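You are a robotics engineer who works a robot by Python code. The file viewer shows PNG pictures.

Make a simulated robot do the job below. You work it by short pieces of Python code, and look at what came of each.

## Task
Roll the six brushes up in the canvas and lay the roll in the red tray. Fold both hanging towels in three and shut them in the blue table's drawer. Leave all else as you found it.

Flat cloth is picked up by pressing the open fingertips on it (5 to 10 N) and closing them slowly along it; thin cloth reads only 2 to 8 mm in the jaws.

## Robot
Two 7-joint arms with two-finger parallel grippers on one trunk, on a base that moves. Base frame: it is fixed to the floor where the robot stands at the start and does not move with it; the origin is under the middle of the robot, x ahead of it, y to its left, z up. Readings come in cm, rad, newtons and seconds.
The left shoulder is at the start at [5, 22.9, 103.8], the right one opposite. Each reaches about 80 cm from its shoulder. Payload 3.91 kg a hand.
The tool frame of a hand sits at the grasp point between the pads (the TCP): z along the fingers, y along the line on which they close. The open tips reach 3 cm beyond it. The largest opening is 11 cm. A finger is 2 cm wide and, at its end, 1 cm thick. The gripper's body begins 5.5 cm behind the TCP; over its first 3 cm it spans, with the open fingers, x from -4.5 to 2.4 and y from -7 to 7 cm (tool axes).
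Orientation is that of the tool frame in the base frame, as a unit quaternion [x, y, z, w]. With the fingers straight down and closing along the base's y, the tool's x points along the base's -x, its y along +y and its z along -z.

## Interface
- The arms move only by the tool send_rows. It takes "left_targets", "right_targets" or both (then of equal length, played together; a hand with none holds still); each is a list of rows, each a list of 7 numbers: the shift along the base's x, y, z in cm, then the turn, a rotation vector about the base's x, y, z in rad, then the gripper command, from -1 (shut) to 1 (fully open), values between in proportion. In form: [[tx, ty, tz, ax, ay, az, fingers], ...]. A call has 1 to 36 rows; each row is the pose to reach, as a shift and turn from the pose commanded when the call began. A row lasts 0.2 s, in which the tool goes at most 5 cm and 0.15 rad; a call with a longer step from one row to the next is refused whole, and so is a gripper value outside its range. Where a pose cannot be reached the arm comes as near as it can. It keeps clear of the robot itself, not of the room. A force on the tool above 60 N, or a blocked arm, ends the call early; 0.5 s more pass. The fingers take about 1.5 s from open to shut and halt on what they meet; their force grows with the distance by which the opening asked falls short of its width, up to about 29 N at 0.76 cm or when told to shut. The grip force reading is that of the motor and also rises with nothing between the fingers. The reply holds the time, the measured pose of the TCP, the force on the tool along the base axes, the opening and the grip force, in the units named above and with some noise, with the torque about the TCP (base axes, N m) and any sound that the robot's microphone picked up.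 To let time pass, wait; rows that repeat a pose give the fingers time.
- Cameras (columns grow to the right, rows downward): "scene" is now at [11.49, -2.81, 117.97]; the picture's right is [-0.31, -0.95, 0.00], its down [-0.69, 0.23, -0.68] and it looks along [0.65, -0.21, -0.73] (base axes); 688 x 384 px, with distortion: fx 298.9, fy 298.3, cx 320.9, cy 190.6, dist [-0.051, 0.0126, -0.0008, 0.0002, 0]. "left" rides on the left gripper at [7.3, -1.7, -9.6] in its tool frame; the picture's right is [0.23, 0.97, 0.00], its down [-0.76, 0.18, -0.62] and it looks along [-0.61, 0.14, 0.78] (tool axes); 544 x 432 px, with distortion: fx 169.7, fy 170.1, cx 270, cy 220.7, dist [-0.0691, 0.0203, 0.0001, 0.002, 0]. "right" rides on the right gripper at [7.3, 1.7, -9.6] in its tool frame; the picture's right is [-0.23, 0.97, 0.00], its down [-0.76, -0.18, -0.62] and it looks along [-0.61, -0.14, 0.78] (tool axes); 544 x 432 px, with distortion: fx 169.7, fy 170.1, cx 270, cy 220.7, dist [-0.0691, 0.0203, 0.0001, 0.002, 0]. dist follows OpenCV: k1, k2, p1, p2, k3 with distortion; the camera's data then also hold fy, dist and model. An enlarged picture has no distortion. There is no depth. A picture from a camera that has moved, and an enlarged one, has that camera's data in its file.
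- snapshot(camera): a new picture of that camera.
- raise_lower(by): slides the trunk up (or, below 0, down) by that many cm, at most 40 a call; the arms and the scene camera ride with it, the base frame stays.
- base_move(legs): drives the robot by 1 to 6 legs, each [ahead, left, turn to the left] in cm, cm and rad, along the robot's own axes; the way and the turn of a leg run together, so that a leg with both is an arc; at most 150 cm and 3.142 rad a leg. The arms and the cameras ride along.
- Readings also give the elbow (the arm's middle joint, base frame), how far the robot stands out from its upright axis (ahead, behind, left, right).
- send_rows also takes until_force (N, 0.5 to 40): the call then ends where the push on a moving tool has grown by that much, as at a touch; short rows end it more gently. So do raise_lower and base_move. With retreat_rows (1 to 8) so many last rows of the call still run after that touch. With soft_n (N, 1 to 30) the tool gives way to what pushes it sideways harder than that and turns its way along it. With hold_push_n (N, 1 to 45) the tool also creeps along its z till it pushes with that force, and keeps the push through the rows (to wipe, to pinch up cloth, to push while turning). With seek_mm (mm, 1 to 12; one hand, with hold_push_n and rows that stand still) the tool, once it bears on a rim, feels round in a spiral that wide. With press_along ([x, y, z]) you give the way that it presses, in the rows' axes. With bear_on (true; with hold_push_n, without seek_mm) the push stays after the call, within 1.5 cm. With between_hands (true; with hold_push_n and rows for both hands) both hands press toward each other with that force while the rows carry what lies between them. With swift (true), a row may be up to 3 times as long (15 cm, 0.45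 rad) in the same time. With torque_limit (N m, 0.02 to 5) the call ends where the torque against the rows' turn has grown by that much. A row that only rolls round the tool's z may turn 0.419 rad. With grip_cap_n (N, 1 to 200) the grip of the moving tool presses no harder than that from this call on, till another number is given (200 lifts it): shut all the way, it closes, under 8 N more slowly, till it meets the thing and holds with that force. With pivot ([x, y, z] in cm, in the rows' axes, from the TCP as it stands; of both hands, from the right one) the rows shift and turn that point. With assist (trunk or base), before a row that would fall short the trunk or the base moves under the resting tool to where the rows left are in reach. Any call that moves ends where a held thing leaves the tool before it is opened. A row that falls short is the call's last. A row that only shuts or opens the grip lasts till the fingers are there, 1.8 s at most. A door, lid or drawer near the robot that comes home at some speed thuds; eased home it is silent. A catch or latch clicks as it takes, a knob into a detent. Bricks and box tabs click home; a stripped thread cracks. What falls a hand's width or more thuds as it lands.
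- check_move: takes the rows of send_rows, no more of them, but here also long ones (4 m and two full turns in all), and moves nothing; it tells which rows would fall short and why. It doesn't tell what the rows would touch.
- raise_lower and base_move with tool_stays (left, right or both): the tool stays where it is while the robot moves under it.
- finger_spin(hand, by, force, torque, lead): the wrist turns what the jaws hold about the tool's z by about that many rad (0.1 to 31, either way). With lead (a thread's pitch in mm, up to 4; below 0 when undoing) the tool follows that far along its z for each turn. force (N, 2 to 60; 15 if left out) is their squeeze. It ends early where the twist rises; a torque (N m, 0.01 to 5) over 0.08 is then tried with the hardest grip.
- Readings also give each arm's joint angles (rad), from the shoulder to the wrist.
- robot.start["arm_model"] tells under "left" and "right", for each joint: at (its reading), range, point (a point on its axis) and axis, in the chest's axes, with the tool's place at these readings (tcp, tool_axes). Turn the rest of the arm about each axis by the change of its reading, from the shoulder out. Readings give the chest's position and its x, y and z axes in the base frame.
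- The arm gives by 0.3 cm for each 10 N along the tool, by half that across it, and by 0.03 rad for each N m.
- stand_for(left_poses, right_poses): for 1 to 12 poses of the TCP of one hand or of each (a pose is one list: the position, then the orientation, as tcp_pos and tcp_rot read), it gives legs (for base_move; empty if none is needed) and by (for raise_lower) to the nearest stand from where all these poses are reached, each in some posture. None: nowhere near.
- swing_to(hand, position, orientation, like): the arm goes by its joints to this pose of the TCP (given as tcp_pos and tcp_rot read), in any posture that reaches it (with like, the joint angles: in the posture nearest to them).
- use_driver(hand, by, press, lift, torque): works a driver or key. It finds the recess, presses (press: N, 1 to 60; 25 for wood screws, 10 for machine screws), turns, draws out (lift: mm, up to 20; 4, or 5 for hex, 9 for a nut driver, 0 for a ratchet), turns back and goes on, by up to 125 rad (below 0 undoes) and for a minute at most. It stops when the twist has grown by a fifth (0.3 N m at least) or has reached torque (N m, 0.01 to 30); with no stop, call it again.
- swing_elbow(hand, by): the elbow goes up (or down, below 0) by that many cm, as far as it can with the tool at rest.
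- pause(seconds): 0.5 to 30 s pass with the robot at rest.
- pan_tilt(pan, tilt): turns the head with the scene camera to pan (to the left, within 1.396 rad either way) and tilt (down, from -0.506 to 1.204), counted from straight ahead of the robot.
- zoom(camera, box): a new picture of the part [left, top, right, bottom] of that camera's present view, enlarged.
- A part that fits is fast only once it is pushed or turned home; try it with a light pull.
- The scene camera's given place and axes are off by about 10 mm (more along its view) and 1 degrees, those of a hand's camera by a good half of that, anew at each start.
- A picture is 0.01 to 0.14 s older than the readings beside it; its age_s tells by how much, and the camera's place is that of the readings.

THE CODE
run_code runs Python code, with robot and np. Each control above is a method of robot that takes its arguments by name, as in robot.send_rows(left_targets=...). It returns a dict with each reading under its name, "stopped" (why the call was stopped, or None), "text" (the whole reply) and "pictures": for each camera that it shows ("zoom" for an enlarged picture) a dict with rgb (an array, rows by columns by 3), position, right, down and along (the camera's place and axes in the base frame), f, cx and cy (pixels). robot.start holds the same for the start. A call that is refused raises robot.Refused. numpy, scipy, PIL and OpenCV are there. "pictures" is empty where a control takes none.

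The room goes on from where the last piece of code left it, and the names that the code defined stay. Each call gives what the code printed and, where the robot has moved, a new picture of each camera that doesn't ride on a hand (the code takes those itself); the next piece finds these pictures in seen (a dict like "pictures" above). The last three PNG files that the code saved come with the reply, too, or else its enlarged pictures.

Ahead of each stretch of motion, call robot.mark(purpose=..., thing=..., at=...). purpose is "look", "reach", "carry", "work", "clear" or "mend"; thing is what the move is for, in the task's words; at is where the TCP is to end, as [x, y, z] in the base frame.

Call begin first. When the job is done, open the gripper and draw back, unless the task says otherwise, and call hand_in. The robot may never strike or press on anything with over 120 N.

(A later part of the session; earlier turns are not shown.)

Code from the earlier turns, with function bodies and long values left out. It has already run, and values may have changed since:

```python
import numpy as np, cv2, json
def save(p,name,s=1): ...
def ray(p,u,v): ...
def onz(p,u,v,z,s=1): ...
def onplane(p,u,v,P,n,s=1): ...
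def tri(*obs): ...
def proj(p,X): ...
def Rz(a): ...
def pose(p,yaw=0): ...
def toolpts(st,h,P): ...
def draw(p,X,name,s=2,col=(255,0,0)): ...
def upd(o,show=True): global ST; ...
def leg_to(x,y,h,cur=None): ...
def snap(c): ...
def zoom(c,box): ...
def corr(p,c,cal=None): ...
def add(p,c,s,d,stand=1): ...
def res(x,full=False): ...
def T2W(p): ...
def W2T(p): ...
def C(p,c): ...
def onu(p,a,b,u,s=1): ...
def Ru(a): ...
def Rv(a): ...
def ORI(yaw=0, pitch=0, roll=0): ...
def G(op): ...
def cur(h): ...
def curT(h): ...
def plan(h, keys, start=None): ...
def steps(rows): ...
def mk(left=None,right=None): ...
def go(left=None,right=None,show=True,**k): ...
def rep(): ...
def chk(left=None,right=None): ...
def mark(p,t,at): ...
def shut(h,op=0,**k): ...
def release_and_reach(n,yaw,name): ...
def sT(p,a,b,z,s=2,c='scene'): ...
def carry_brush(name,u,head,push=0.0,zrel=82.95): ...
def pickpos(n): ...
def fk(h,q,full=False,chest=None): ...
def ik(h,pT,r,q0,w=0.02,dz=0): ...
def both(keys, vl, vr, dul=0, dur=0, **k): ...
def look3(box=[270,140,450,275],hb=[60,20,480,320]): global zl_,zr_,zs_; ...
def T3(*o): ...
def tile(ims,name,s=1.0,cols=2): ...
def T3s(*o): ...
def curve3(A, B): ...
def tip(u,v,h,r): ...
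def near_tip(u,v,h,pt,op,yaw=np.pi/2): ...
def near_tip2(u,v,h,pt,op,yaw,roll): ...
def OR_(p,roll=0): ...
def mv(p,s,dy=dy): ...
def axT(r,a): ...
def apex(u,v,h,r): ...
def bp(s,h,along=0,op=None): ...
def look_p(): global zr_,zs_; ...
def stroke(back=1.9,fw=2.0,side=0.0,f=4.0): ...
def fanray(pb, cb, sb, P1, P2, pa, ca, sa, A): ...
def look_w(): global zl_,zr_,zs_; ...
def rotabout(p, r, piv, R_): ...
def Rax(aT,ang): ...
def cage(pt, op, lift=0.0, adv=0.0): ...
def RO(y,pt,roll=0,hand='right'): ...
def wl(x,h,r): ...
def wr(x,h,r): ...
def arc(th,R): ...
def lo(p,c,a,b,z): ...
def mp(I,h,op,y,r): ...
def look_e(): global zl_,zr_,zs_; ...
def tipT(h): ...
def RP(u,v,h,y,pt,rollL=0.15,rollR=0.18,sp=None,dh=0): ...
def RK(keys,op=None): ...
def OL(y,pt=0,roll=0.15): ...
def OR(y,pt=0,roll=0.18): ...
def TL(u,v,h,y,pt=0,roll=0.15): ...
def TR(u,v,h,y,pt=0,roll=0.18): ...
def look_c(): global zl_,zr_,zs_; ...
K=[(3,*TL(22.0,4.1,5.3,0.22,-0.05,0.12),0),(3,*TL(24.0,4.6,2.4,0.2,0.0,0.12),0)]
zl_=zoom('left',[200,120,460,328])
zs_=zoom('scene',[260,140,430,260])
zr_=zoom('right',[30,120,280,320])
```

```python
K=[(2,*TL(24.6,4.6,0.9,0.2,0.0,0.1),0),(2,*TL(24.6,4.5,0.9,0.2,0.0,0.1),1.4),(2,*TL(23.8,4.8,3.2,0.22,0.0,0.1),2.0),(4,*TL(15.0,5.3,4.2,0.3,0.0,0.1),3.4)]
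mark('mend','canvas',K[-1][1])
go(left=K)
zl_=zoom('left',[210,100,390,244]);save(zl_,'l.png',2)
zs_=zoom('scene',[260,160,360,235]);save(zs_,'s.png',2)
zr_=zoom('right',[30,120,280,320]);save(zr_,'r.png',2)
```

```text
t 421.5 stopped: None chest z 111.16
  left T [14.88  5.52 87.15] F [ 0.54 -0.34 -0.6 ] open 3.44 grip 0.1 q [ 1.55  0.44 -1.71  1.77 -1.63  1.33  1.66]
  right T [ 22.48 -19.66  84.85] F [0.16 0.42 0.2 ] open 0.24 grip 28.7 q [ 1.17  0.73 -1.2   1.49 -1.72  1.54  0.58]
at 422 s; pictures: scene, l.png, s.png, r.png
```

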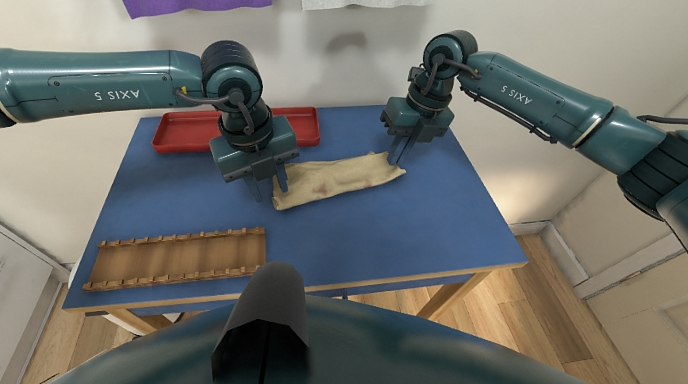

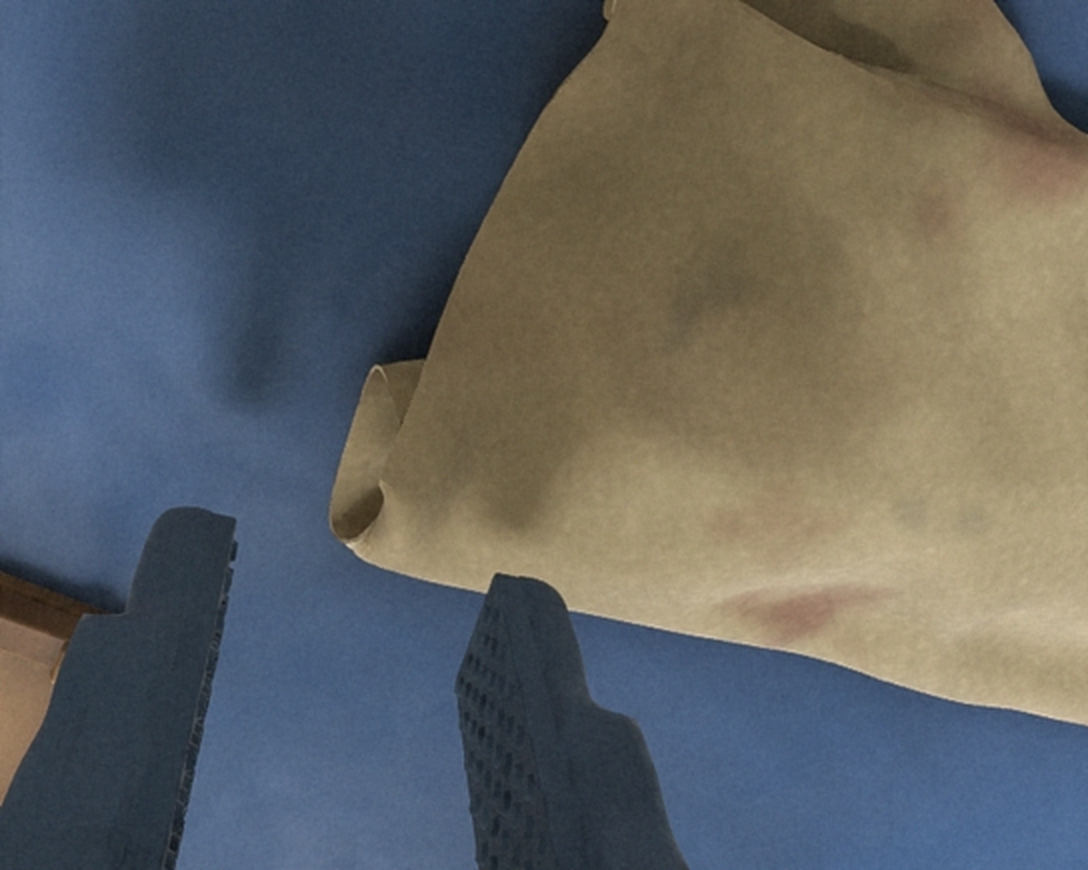

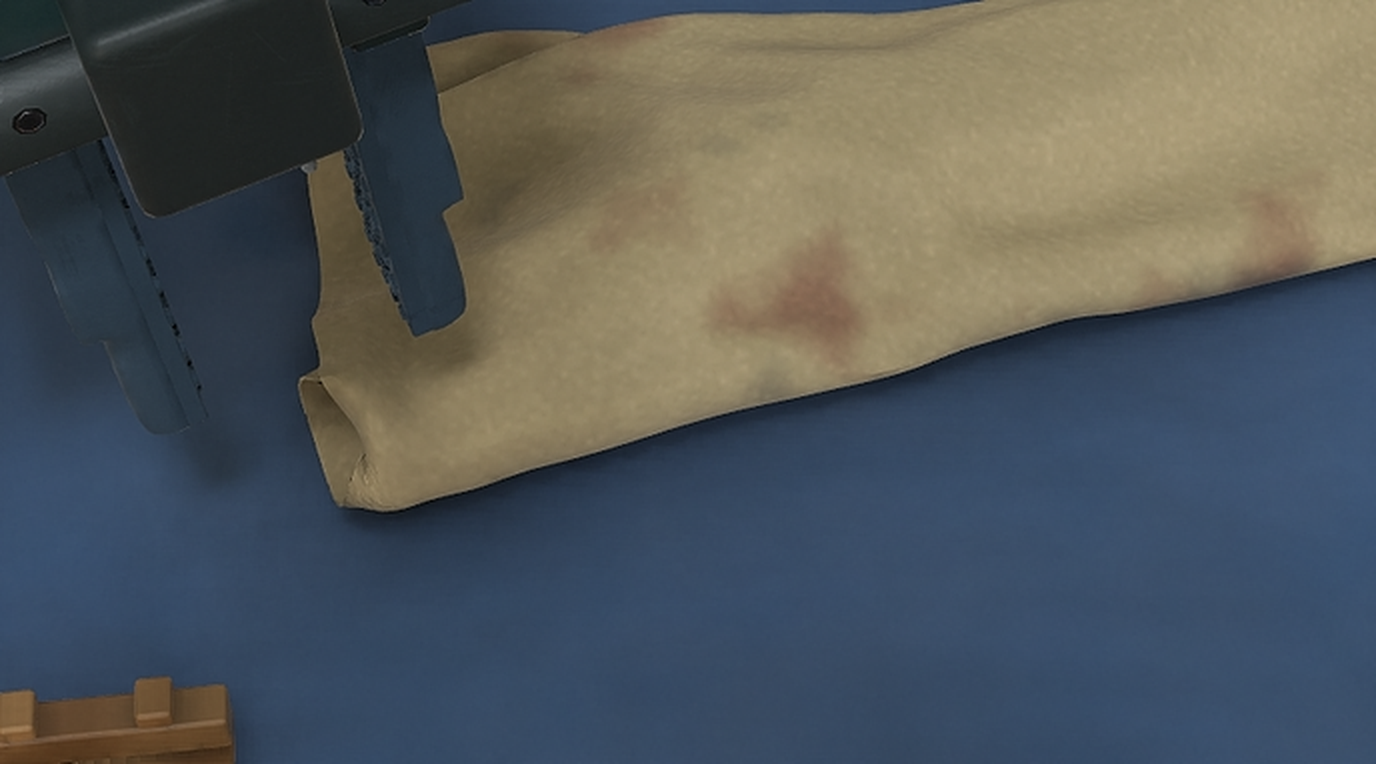

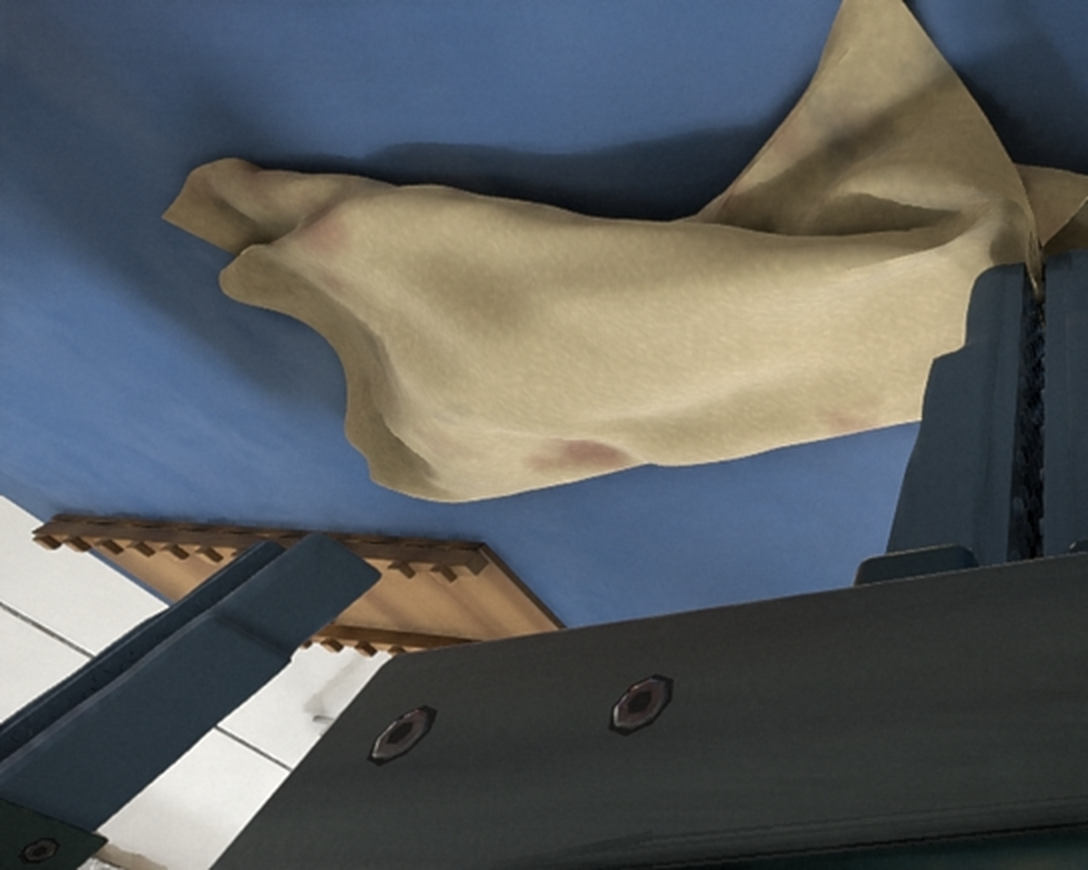

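```python
print('far fold',T3((zl_,'left',376,366),(zs_,'scene',301,378)))
print('near fold',T3((zl_,'left',346,544),(zs_,'scene',345,507)))
print('B edge kink',T3((zl_,'left',382,484),(zs_,'scene',363,453)))
# B side edge: intersect rays of the left picture with the scene's outline
for a,b in[(400,425),(427,358),(465,260),(520,150)]:
    print([sT(zl_,a,b,z,c='left') for z in(80.5,81.0,81.5)])
for a,b in[(345,410),(323,377),(313,320),(320,280),(310,190)]:
    print('s',[sT(zs_,a,b,z) for z in(80.5,81.0,81.5)])
```

```text
far fold (array([17.01,  5.41, 80.45]), 0.0)
near fold (array([14.06,  4.49, 80.6 ]), 0.19)
B edge kink (array([15.29,  4.3 , 80.38]), 0.05)
[array([16.39,  4.57, 80.5 ]), array([16.53,  4.74, 81.  ]), array([16.68,  4.9 , 81.5 ])]
[array([17.52,  4.77, 80.5 ]), array([17.63,  4.93, 81.  ]), array([17.74,  5.09, 81.5 ])]
[array([19.01,  5.05, 80.5 ]), array([19.07,  5.2 , 81.  ]), array([19.14,  5.35, 81.5 ])]
[array([20.58,  5.18, 80.5 ]), array([20.59,  5.32, 81.  ]), array([20.6 ,  5.47, 81.5 ])]
s [array([16.17,  4.63, 80.5 ]), array([15.79,  4.59, 81.  ]), array([15.41,  4.55, 81.5 ])]
s [array([16.96,  5.01, 80.5 ]), array([16.57,  4.97, 81.  ]), array([16.18,  4.92, 81.5 ])]
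s [array([18.31,  5.17, 80.5 ]), array([17.9 ,  5.12, 81.  ]), array([17.49,  5.08, 81.5 ])]
s [array([19.25,  5.02, 80.5 ]), array([18.83,  4.98, 81.  ]), array([18.41,  4.94, 81.5 ])]
s [array([21.49,  5.17, 80.5 ]), array([21.05,  5.13, 81.  ]), array([20.61,  5.09, 81.5 ])]
at 422 s; pictures: none, as the robot has not moved
```

```python
K=[(3,*TL(16.6,4.8,2.0,0.32,0.0,0.16),3.3),(2,*TL(16.8,4.7,0.6,0.32,0.0,0.17),3.3)]
mark('mend','canvas roll',K[-1][1])
go(left=K,show=False)
go(left=[(4,None,None,3.3)],hold_push_n=4)
print(tipT('left'))
zl_=zoom('left',[210,130,350,242]);save(zl_,'l.png',2)
zs_=zoom('scene',[260,160,360,235]);save(zs_,'s.png',2)
```

```text
t 424.0 stopped: None chest z 111.17
  left T [16.68  5.05 83.13] F [0.36 0.34 5.6 ] open 3.44 grip 0.2 q [ 1.46  0.43 -1.73  1.69 -1.7   1.22  1.62]
  right T [ 22.45 -19.65  84.88] F [0.05 0.51 0.1 ] open 0.24 grip 29.2 q [ 1.17  0.73 -1.2   1.49 -1.72  1.54  0.58]
[16.83  4.6  80.17]
at 424 s; pictures: scene, l.png, s.png
```

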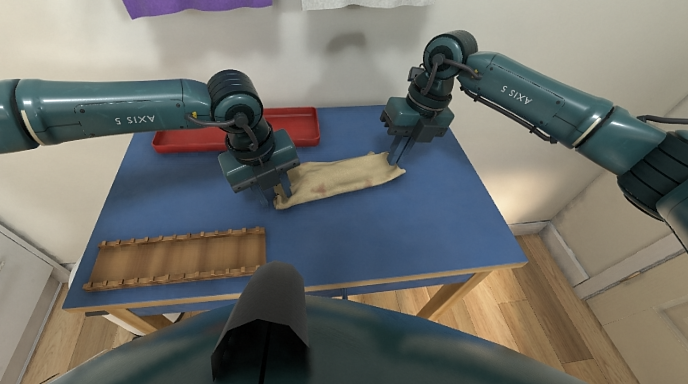

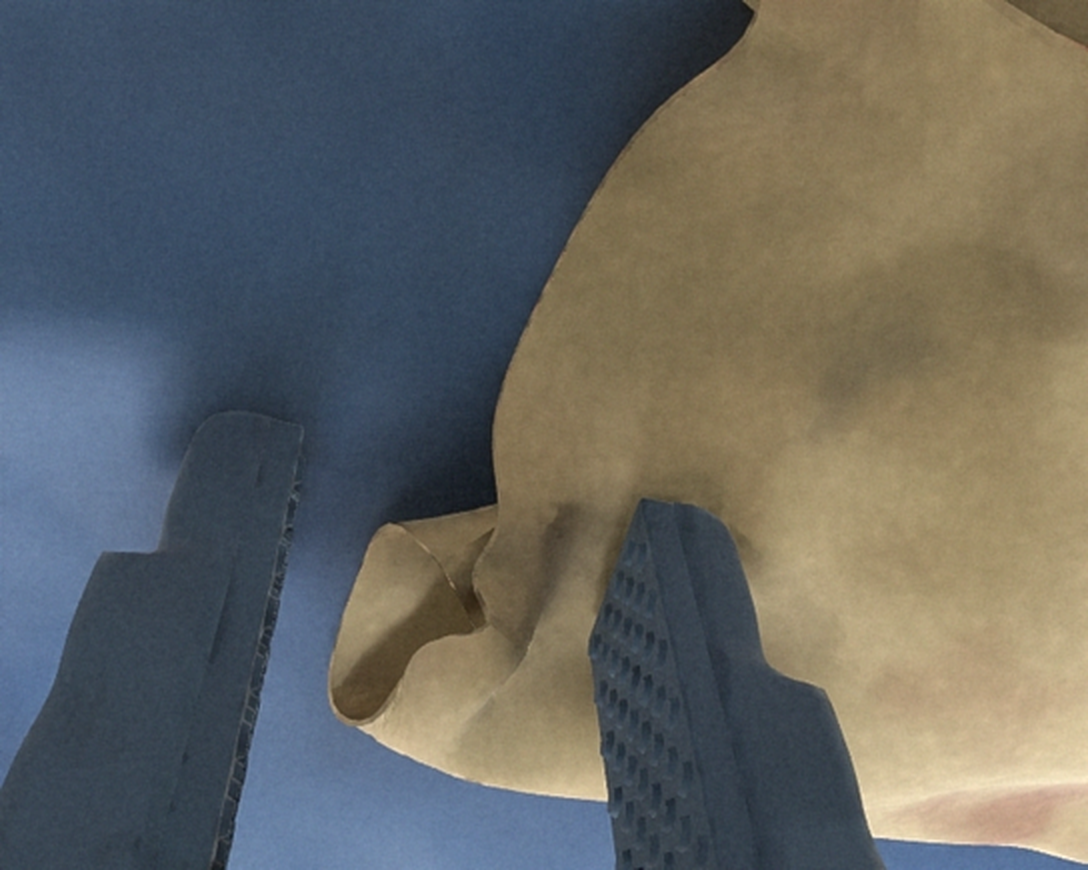

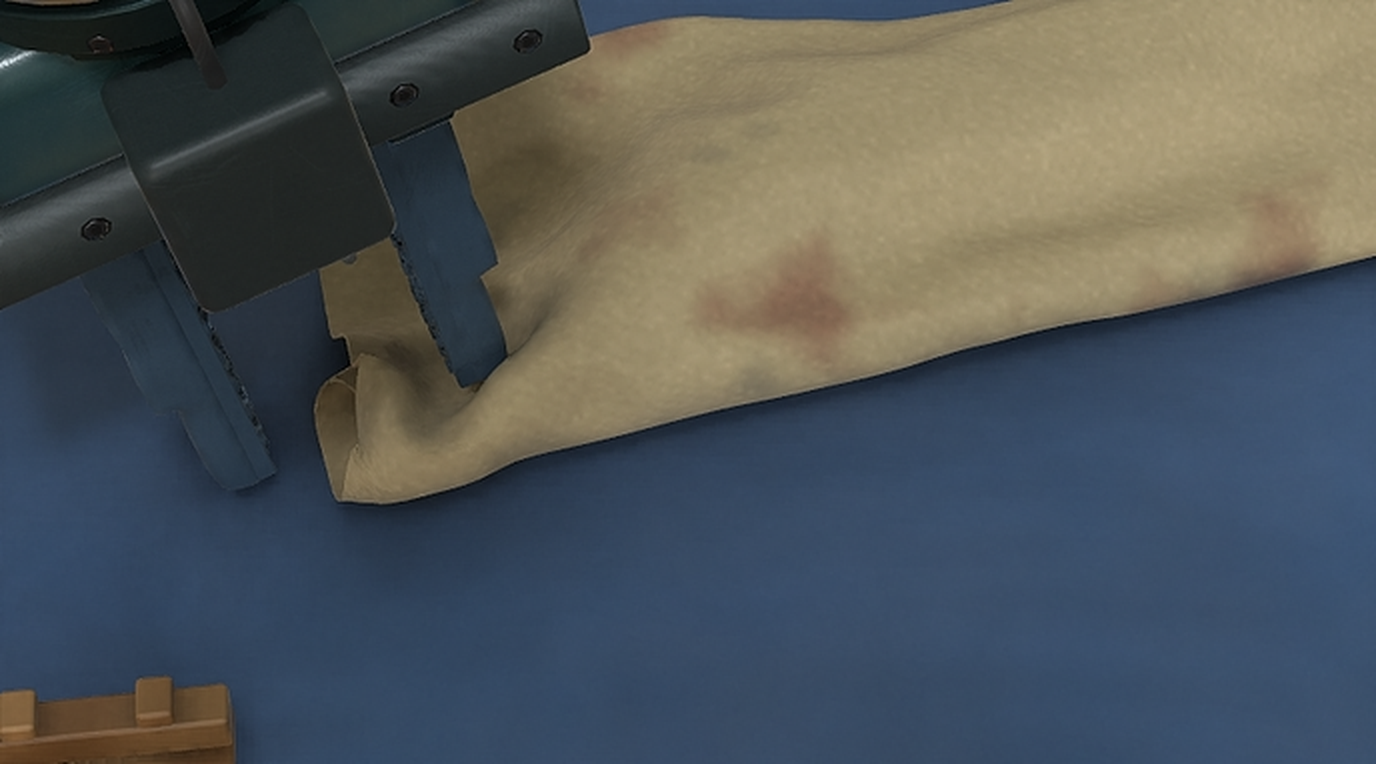

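```python
p=curT('left');q=p+1.45*np.array([0.31,-0.95,0])+[0,0,0.1]
go(left=[(10,q,None,0.3),(1,q,None,0)],hold_push_n=3,show=False)
shut('left');rep();print(tipT('left'))
zl_=zoom('left',[210,130,350,242]);save(zl_,'l.png',2)
zs_=zoom('scene',[260,160,360,235]);save(zs_,'s.png',2)
```

```text
t 431.7 stopped: None chest z 111.16
  left T [17.19  3.62 82.94] F [-0.04  0.4   3.5 ] open 0.4 grip 5.0 q [ 1.45  0.39 -1.72  1.64 -1.7   1.22  1.62]
  right T [ 22.43 -19.66  84.88] F [ 0.25  0.43 -0.1 ] open 0.24 grip 28.9 q [ 1.17  0.73 -1.2   1.49 -1.72  1.54  0.58]
[17.33  3.15 79.98]
at 432 s; pictures: scene, l.png, s.png
```

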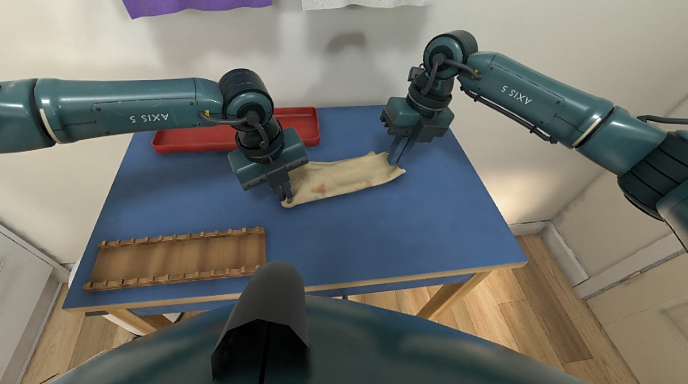

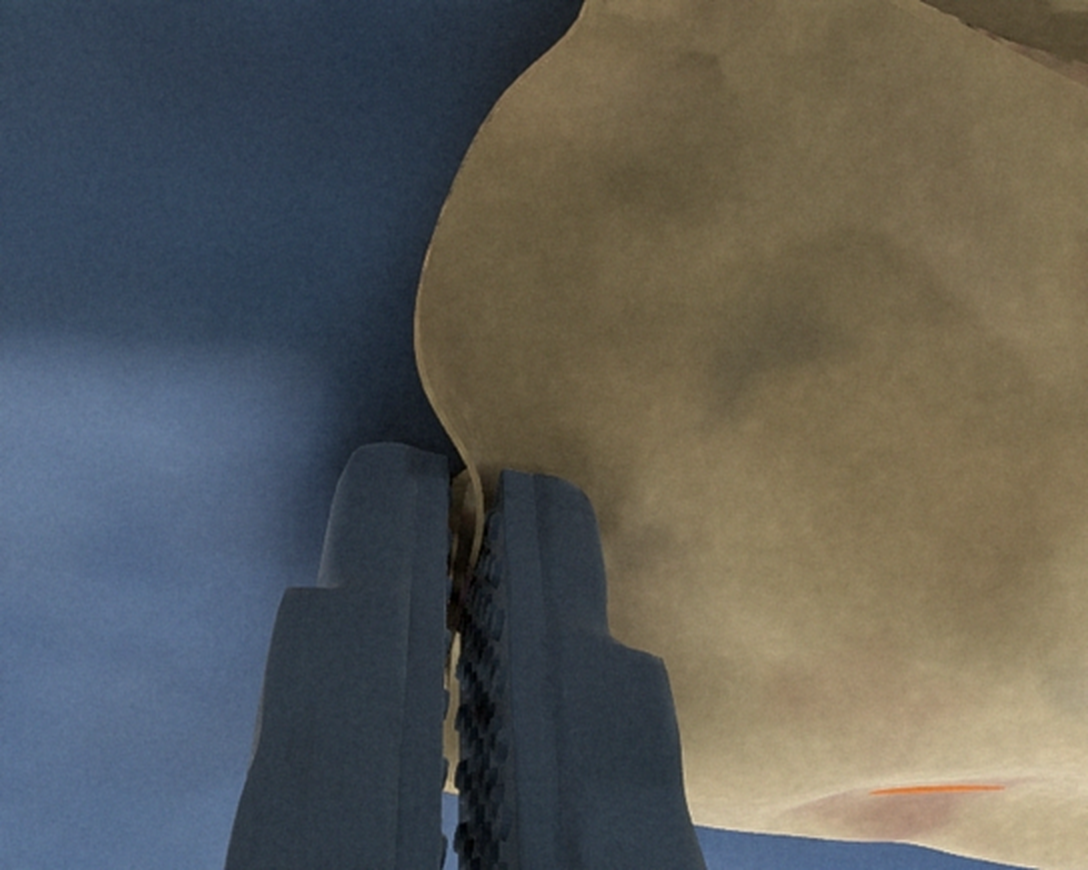

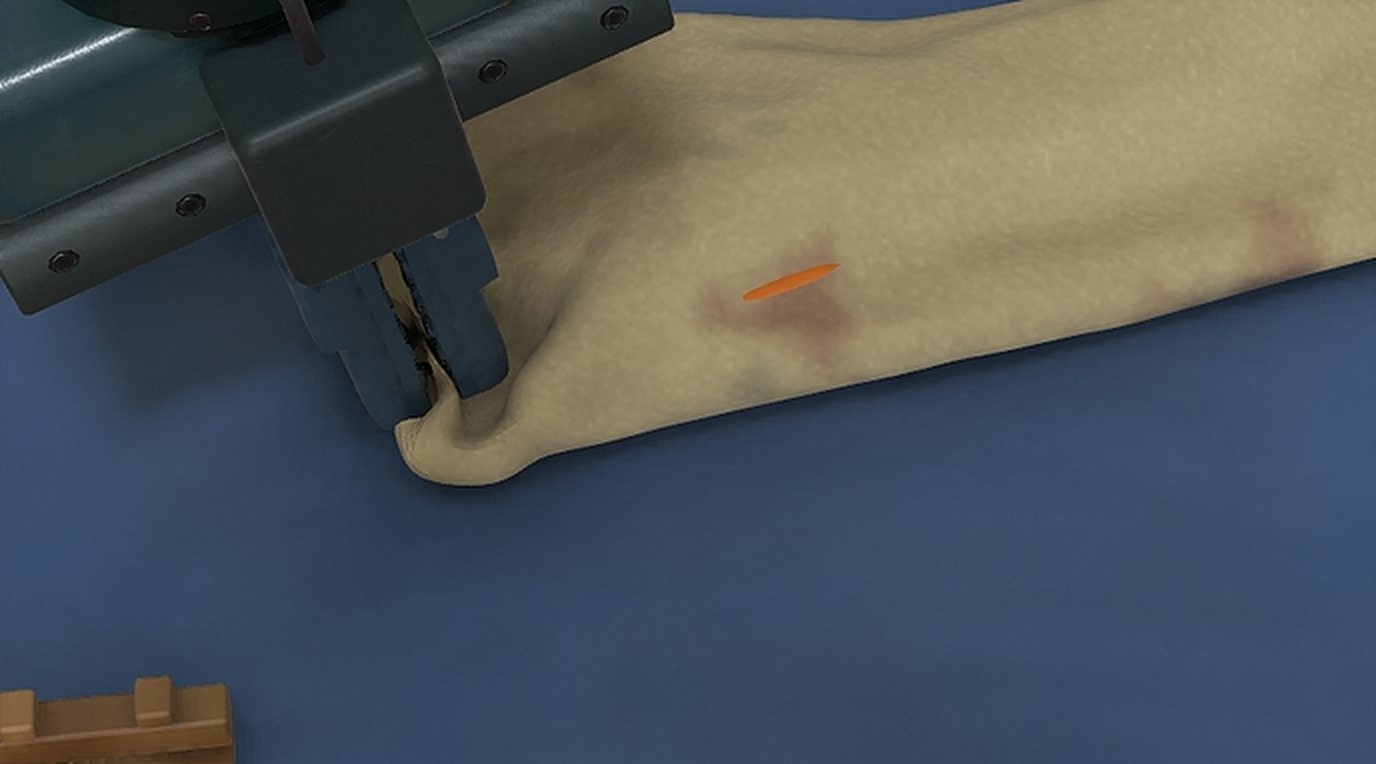

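```python
o=shut('left',grip_cap_n=200);rep()
zl_=zoom('left',[210,130,350,242]);save(zl_,'l.png',2)
zs_=zoom('scene',[260,160,360,235]);save(zs_,'s.png',2)
```

```text
t 432.0 stopped: None chest z 111.16
  left T [17.19  3.62 82.94] F [-0.03  0.3   3.5 ] open 0.4 grip 5.2 q [ 1.45  0.39 -1.72  1.64 -1.7   1.22  1.62]
  right T [ 22.43 -19.66  84.88] F [0.07 0.31 0.  ] open 0.24 grip 28.4 q [ 1.17  0.73 -1.2   1.49 -1.72  1.54  0.58]
at 432 s; pictures: scene, l.png, s.png
```

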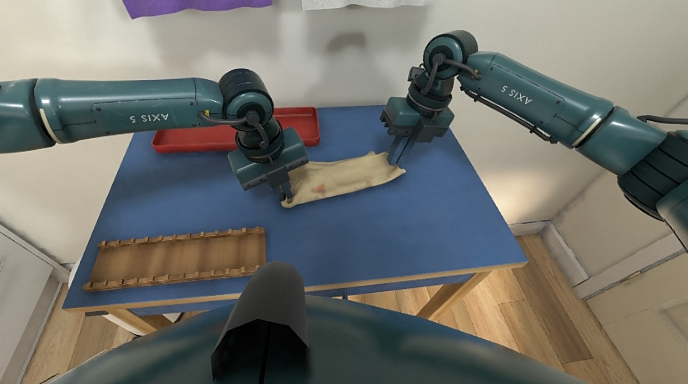

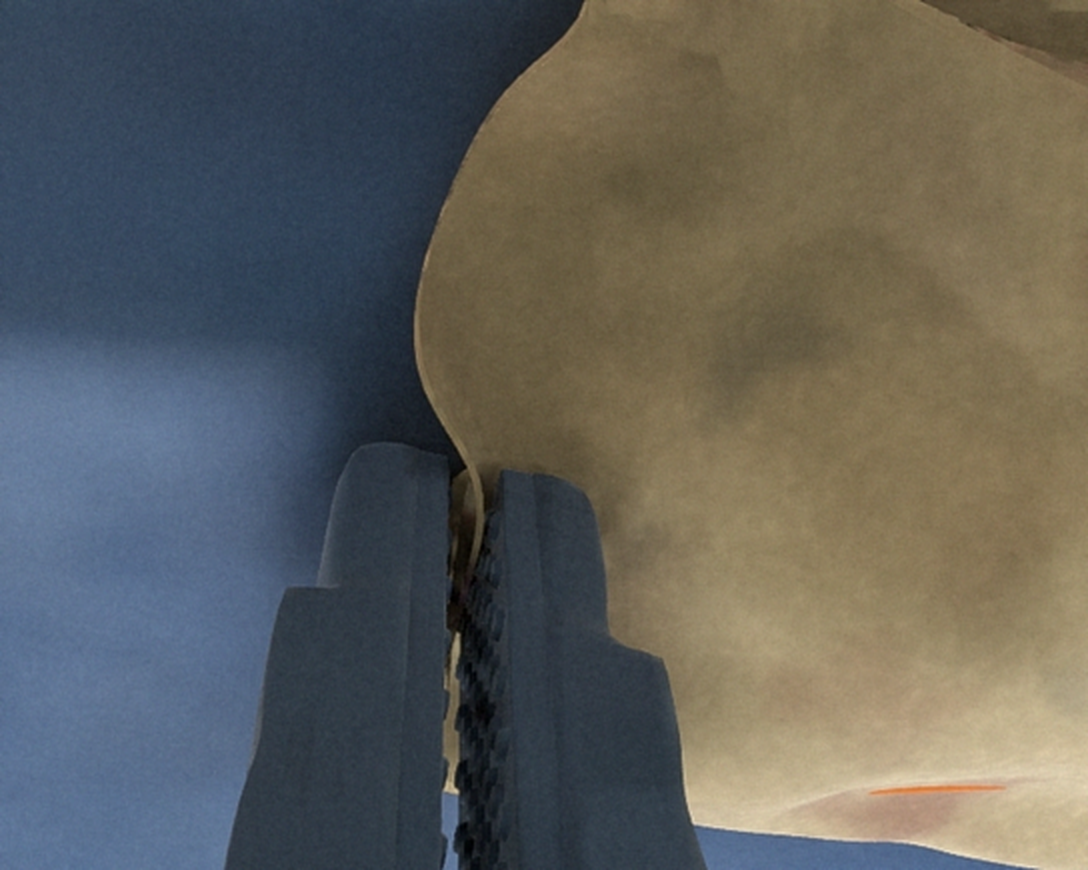

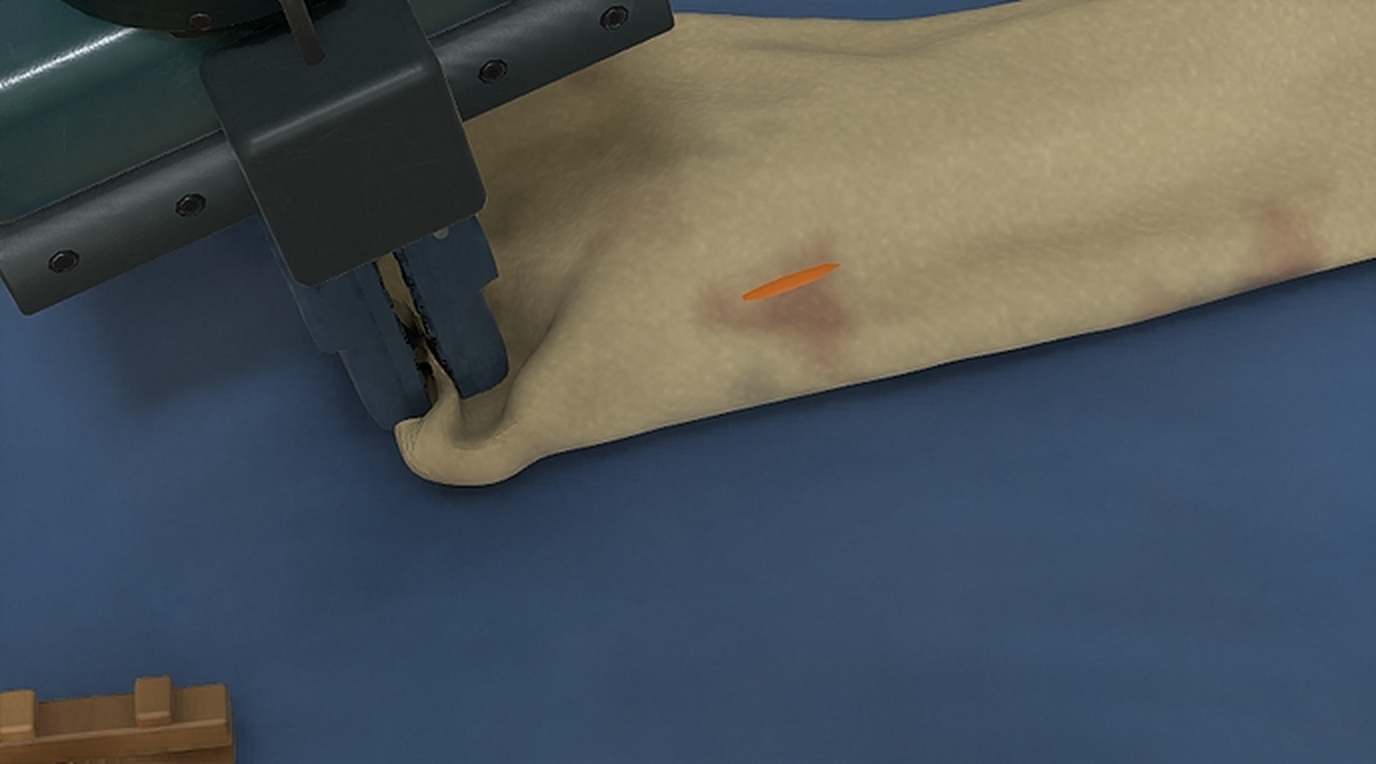

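```python
o=robot.send_rows(left_targets=[[0,0,0,0,0,0,G(0.68)]]);upd(o,False);print(o['time_s'],o['left_opening'],o['left_grasp_force'])
o=shut('left');rep()
zl_=zoom('left',[210,130,350,242]);save(zl_,'l.png',2)
zs_=zoom('scene',[260,160,360,235]);save(zs_,'s.png',2)
```

```text
433.3 0.72 0.7
t 433.9 stopped: None chest z 111.16
  left T [17.18  3.63 82.95] F [ 0.74 -0.32  1.2 ] open 0.27 grip 23.8 q [ 1.45  0.39 -1.72  1.64 -1.7   1.22  1.62]
  right T [ 22.45 -19.66  84.87] F [-0.03  0.3   0.1 ] open 0.24 grip 29.1 q [ 1.17  0.73 -1.2   1.49 -1.72  1.54  0.58]
at 434 s; pictures: scene, l.png, s.png
```

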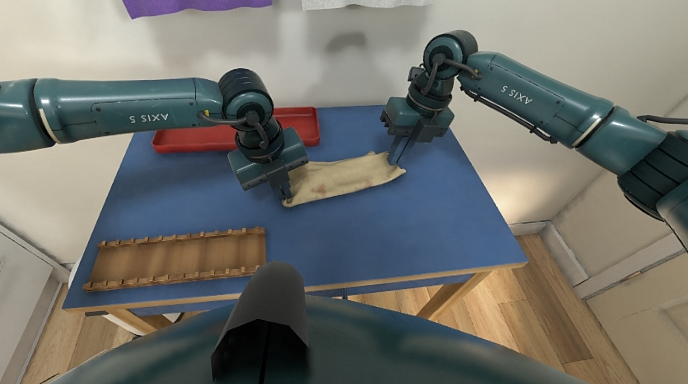

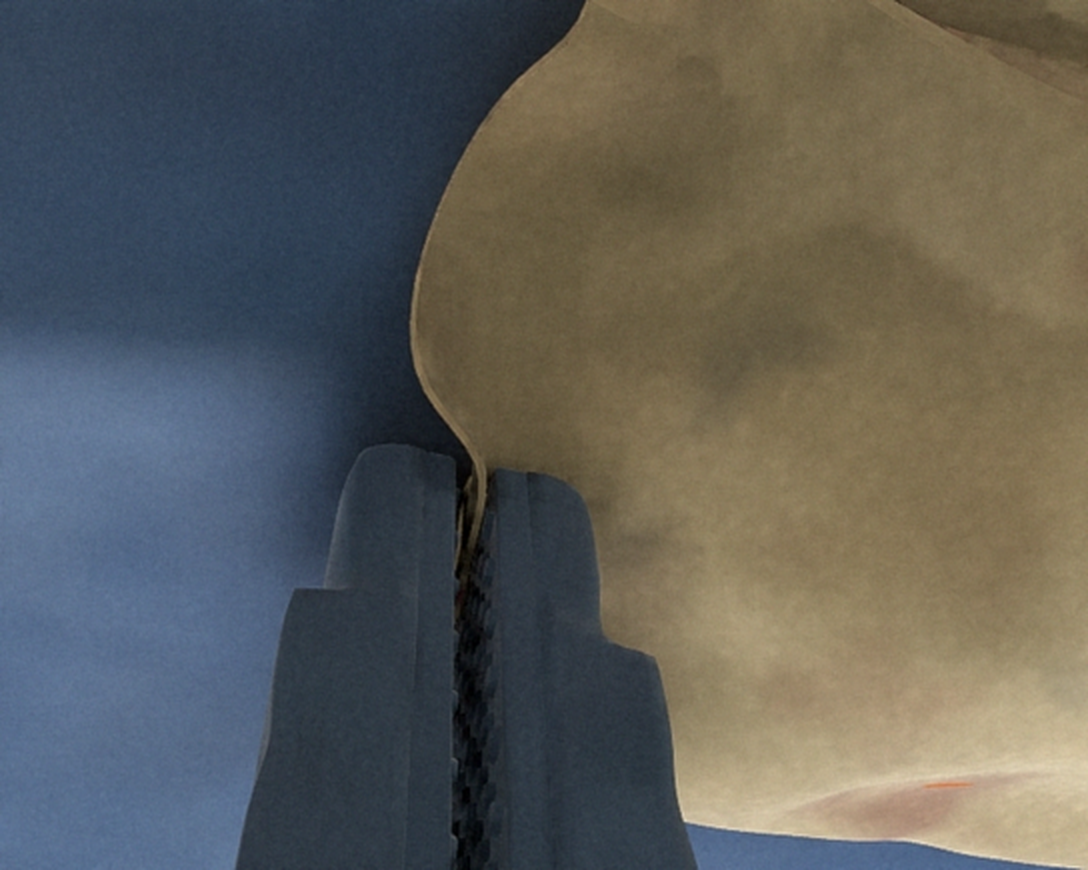

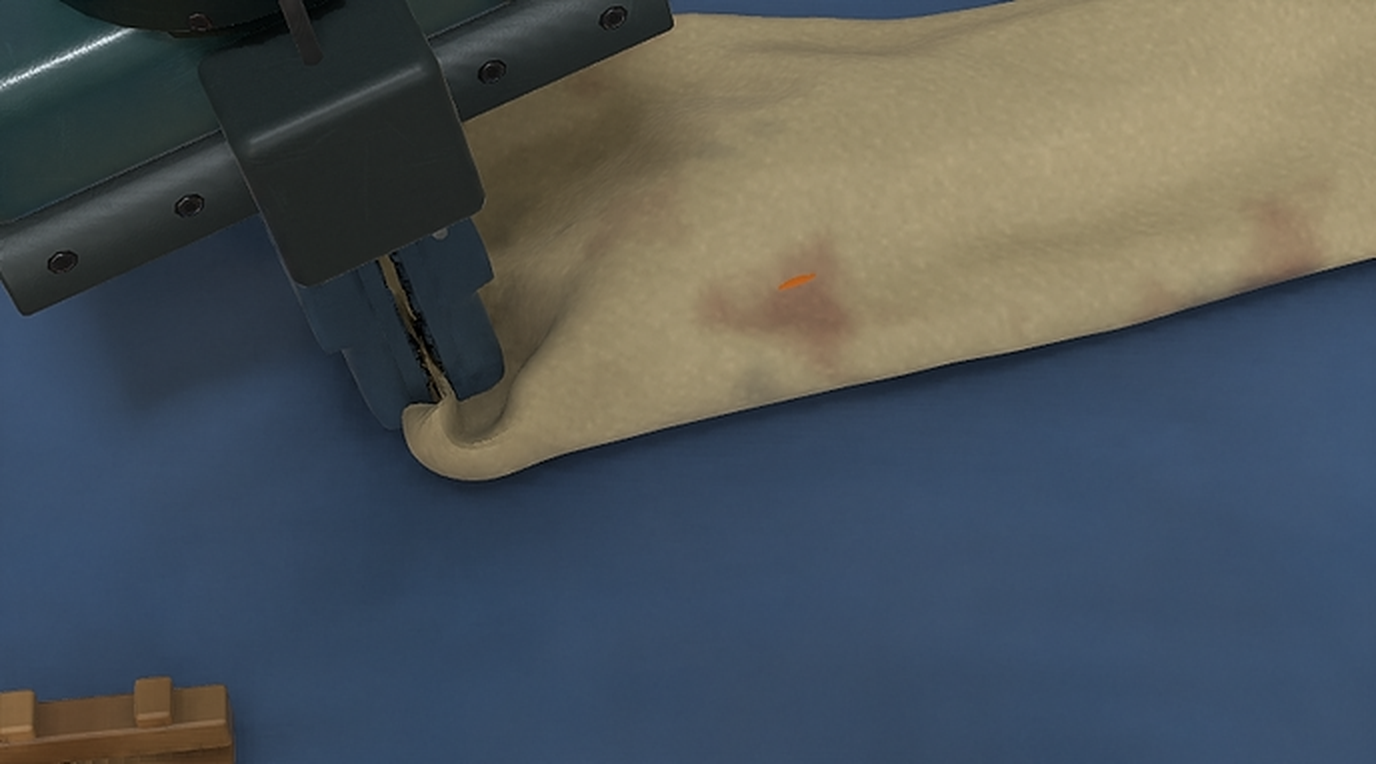

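```python
a,b=tipT('left'),tipT('right');SP=float(np.linalg.norm((a-b)[:2]));print(a,b,SP)
L,Rr=RK([(4,19.9,-8.0,2.2,0.224,0,0.17,0.18,SP-0.1,0),(7,20.3,-7.8,7.0,0.19,0.05,0.2,0.2,SP-0.3,0)],op=0)
mark('carry','canvas roll',L[-1][1])
go(left=L,right=Rr)
look_w()
```

```text
[17.32  3.15 79.99] [ 22.38 -19.13  81.92] 22.85220987570874
t 436.6 stopped: None chest z 111.16
  left T [17.89  3.94 89.75] F [ 0.77 -0.62 -1.4 ] open 0.26 grip 23.5 q [ 1.55  0.43 -1.64  1.7  -1.62  1.29  1.49]
  right T [ 22.34 -19.49  89.81] F [-0.07  0.6  -0.6 ] open 0.24 grip 29.0 q [ 1.23  0.76 -1.16  1.56 -1.67  1.59  0.53]
at 437 s; pictures: scene, l.png, r.png, s.png
```

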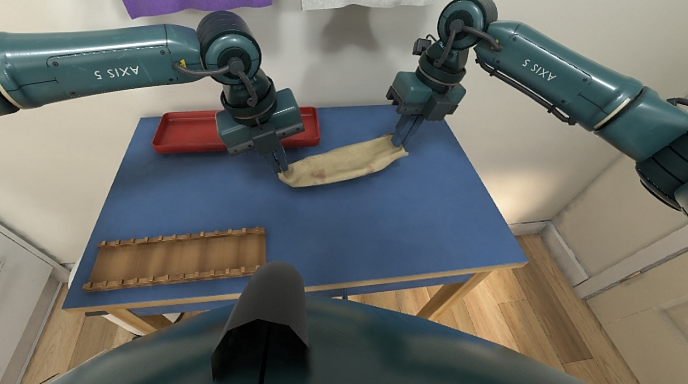

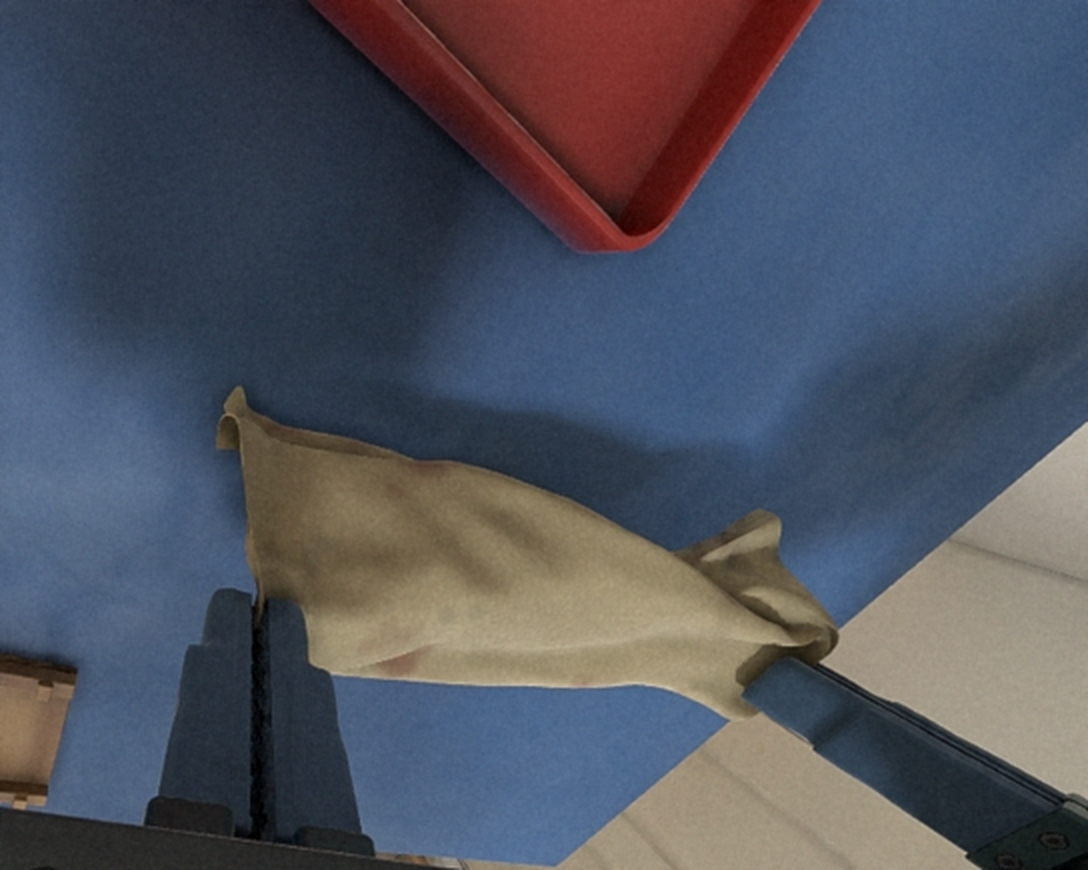

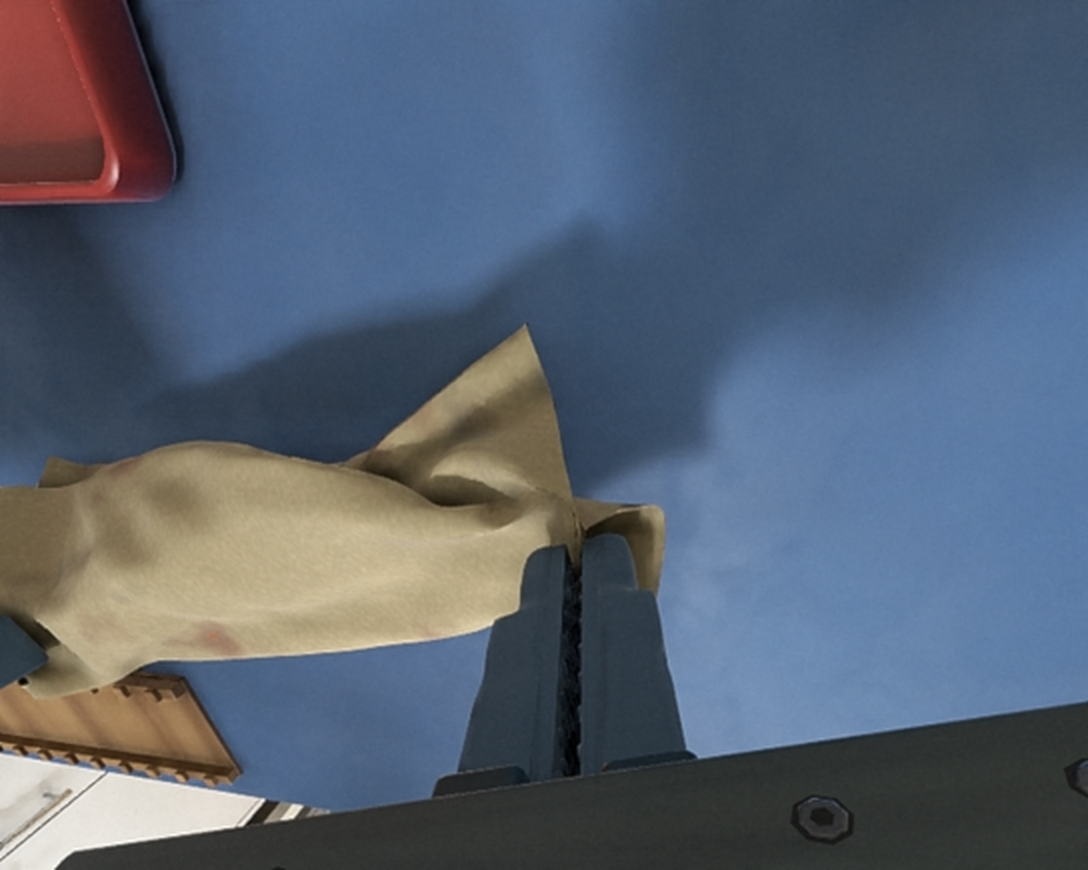

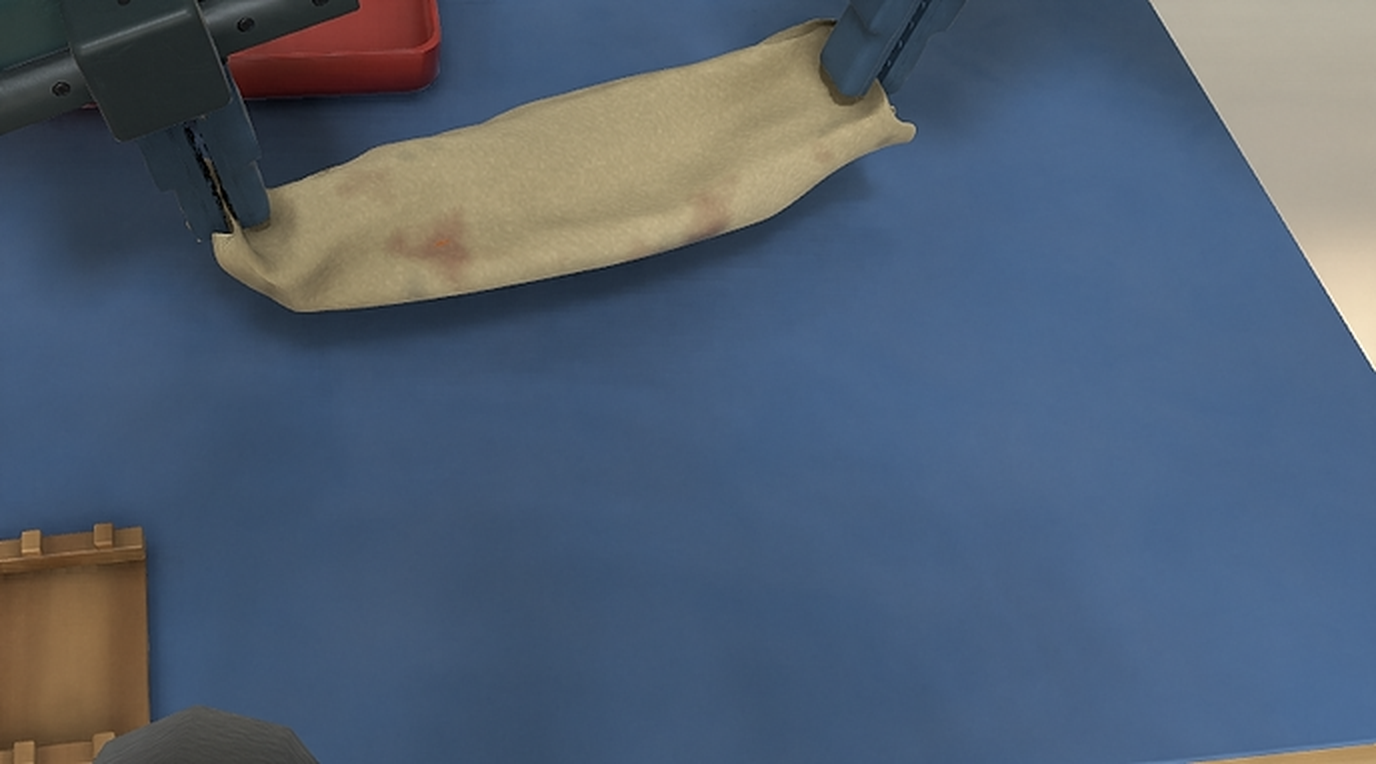

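```python
print('speck',T3((zr_,'right',213,636),(zs_,'scene',442,243)))
print('tail R corner',T3((zr_,'right',526,324),(zl_,'left',760,510)),T3((zr_,'right',526,324),(zl_,'left',780,518)))
print('tail L corner',T3((zr_,'right',48,458),(zl_,'left',239,386)),T3((zr_,'right',48,458),(zl_,'left',218,448)))
print('near R corner',T3((zs_,'scene',914,135),(zl_,'left',738,720)))
# lower silhouette in the scene picture: rays
for a,b in[(298,312),(450,293),(620,262),(765,219)]:
    print([sT(zs_,a,b,z) for z in(80,82,83,84,85)])
for a,b in[(335,676),(480,685),(650,686)]:
    print('L',[sT(zl_,a,b,z,c='left') for z in(82,83,84,85,86)])
print(tipT('left'),tipT('right'))
```

```text
speck (array([17.82, -3.76, 84.63]), 0.26)
tail R corner (array([ 27.18, -16.6 ,  82.58]), 0.02) (array([ 27.21, -16.81,  83.28]), 0.06)
tail L corner (array([22.82,  4.32, 80.57]), 0.04) (array([21.86,  4.42, 80.6 ]), 0.9)
near R corner (array([ 19.96, -19.97,  86.48]), 0.1)
[array([19.38,  1.32, 80.  ]), array([17.72,  1.32, 82.  ]), array([16.89,  1.33, 83.  ]), array([16.07,  1.33, 84.  ]), array([15.24,  1.33, 85.  ])]
[array([19.75, -4.19, 80.  ]), array([18.08, -3.94, 82.  ]), array([17.24, -3.81, 83.  ]), array([16.4 , -3.68, 84.  ]), array([15.57, -3.56, 85.  ])]
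[array([ 20.65, -10.61,  80.  ]), array([ 18.94, -10.07,  82.  ]), array([18.08, -9.79, 83.  ]), array([17.22, -9.52, 84.  ]), array([16.36, -9.25, 85.  ])]
[array([ 22.28, -16.5 ,  80.  ]), array([ 20.49, -15.69,  82.  ]), array([ 19.59, -15.28,  83.  ]), array([ 18.7 , -14.87,  84.  ]), array([ 17.8 , -14.47,  85.  ])]
L [array([14.46, -3.55, 82.  ]), array([15.03, -2.85, 83.  ]), array([15.59, -2.15, 84.  ]), array([16.16, -1.45, 85.  ]), array([16.72, -0.75, 86.  ])]
L [array([ 16.  , -11.05,  82.  ]), array([16.47, -9.9 , 83.  ]), array([16.94, -8.74, 84.  ]), array([17.41, -7.59, 85.  ]), array([17.89, -6.43, 86.  ])]
L [array([ 18.73, -21.3 ,  82.  ]), array([ 19.03, -19.53,  83.  ]), array([ 19.34, -17.75,  84.  ]), array([ 19.65, -15.98,  85.  ]), array([ 19.96, -14.21,  86.  ])]
[18.14  3.37 86.81] [ 22.38 -18.88  86.87]
at 437 s; pictures: none, as the robot has not moved
```

```python
S_=SP-0.3
L,Rr=RK([(3,20.8,-5.5,8.0,0.16,0.03,0.2,0.2,S_,0),(8,22.5,7.5,8.0,0.06,0.0,0.2,0.2,S_,0),(4,24.0,11.8,7.3,0.035,-0.05,0.2,0.2,S_,0),(3,25.5,12.3,6.6,0.027,-0.08,0.2,0.2,S_,0)],op=0)
chk(left=L,right=Rr)
L2,R2=RK([(3,29.5,12.3,6.6,0.027,-0.03,0.2,0.2,S_,0),(4,33,12.3,6.6,0.027,0.2,0.2,0.2,S_,0),(4,35.3,12.3,5.5,0.027,0.35,0.2,0.2,S_,0),(4,38.5,12.3,1.6,0.027,0.4,0.2,0.2,S_,0)],op=0)
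chk(left=L+L2,right=Rr+R2)
```

```text
left_targets 18 (np.float64(1.94), np.float64(0.015))
right_targets 18 (np.float64(1.86), np.float64(0.013))
every row is in reach
left_targets 33 (np.float64(1.94), np.float64(0.058))
right_targets 33 (np.float64(1.86), np.float64(0.058))
every row is in reach
at 437 s; pictures: scene
```

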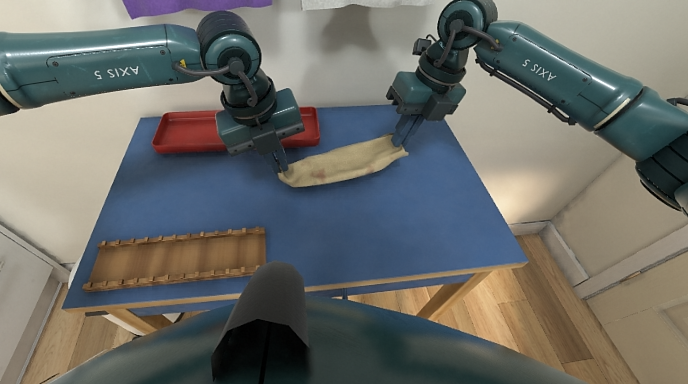

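```python
mark('carry','canvas roll',L[-1][1])
go(left=L,right=Rr)
zl_=zoom('left',[190,60,520,324]);save(zl_,'l.png',2)
zr_=zoom('right',[20,60,350,324]);save(zr_,'r.png',2)
zs_=zoom('scene',[130,90,350,213]);save(zs_,'s.png',2)
```

```text
t 440.8 stopped: None chest z 111.07
  left T [25.41 24.03 89.33] F [ 0.88 -0.71 -1.2 ] open 0.26 grip 23.7 q [ 1.53  0.74 -1.6   1.36 -1.39  1.44  0.64]
  right T [26.08  0.47 89.38] F [-0.03  0.3  -0.4 ] open 0.24 grip 28.9 q [ 1.34  0.15 -1.25  1.07 -1.72  1.61  0.83]
at 442 s; pictures: scene, l.png, r.png, s.png
```

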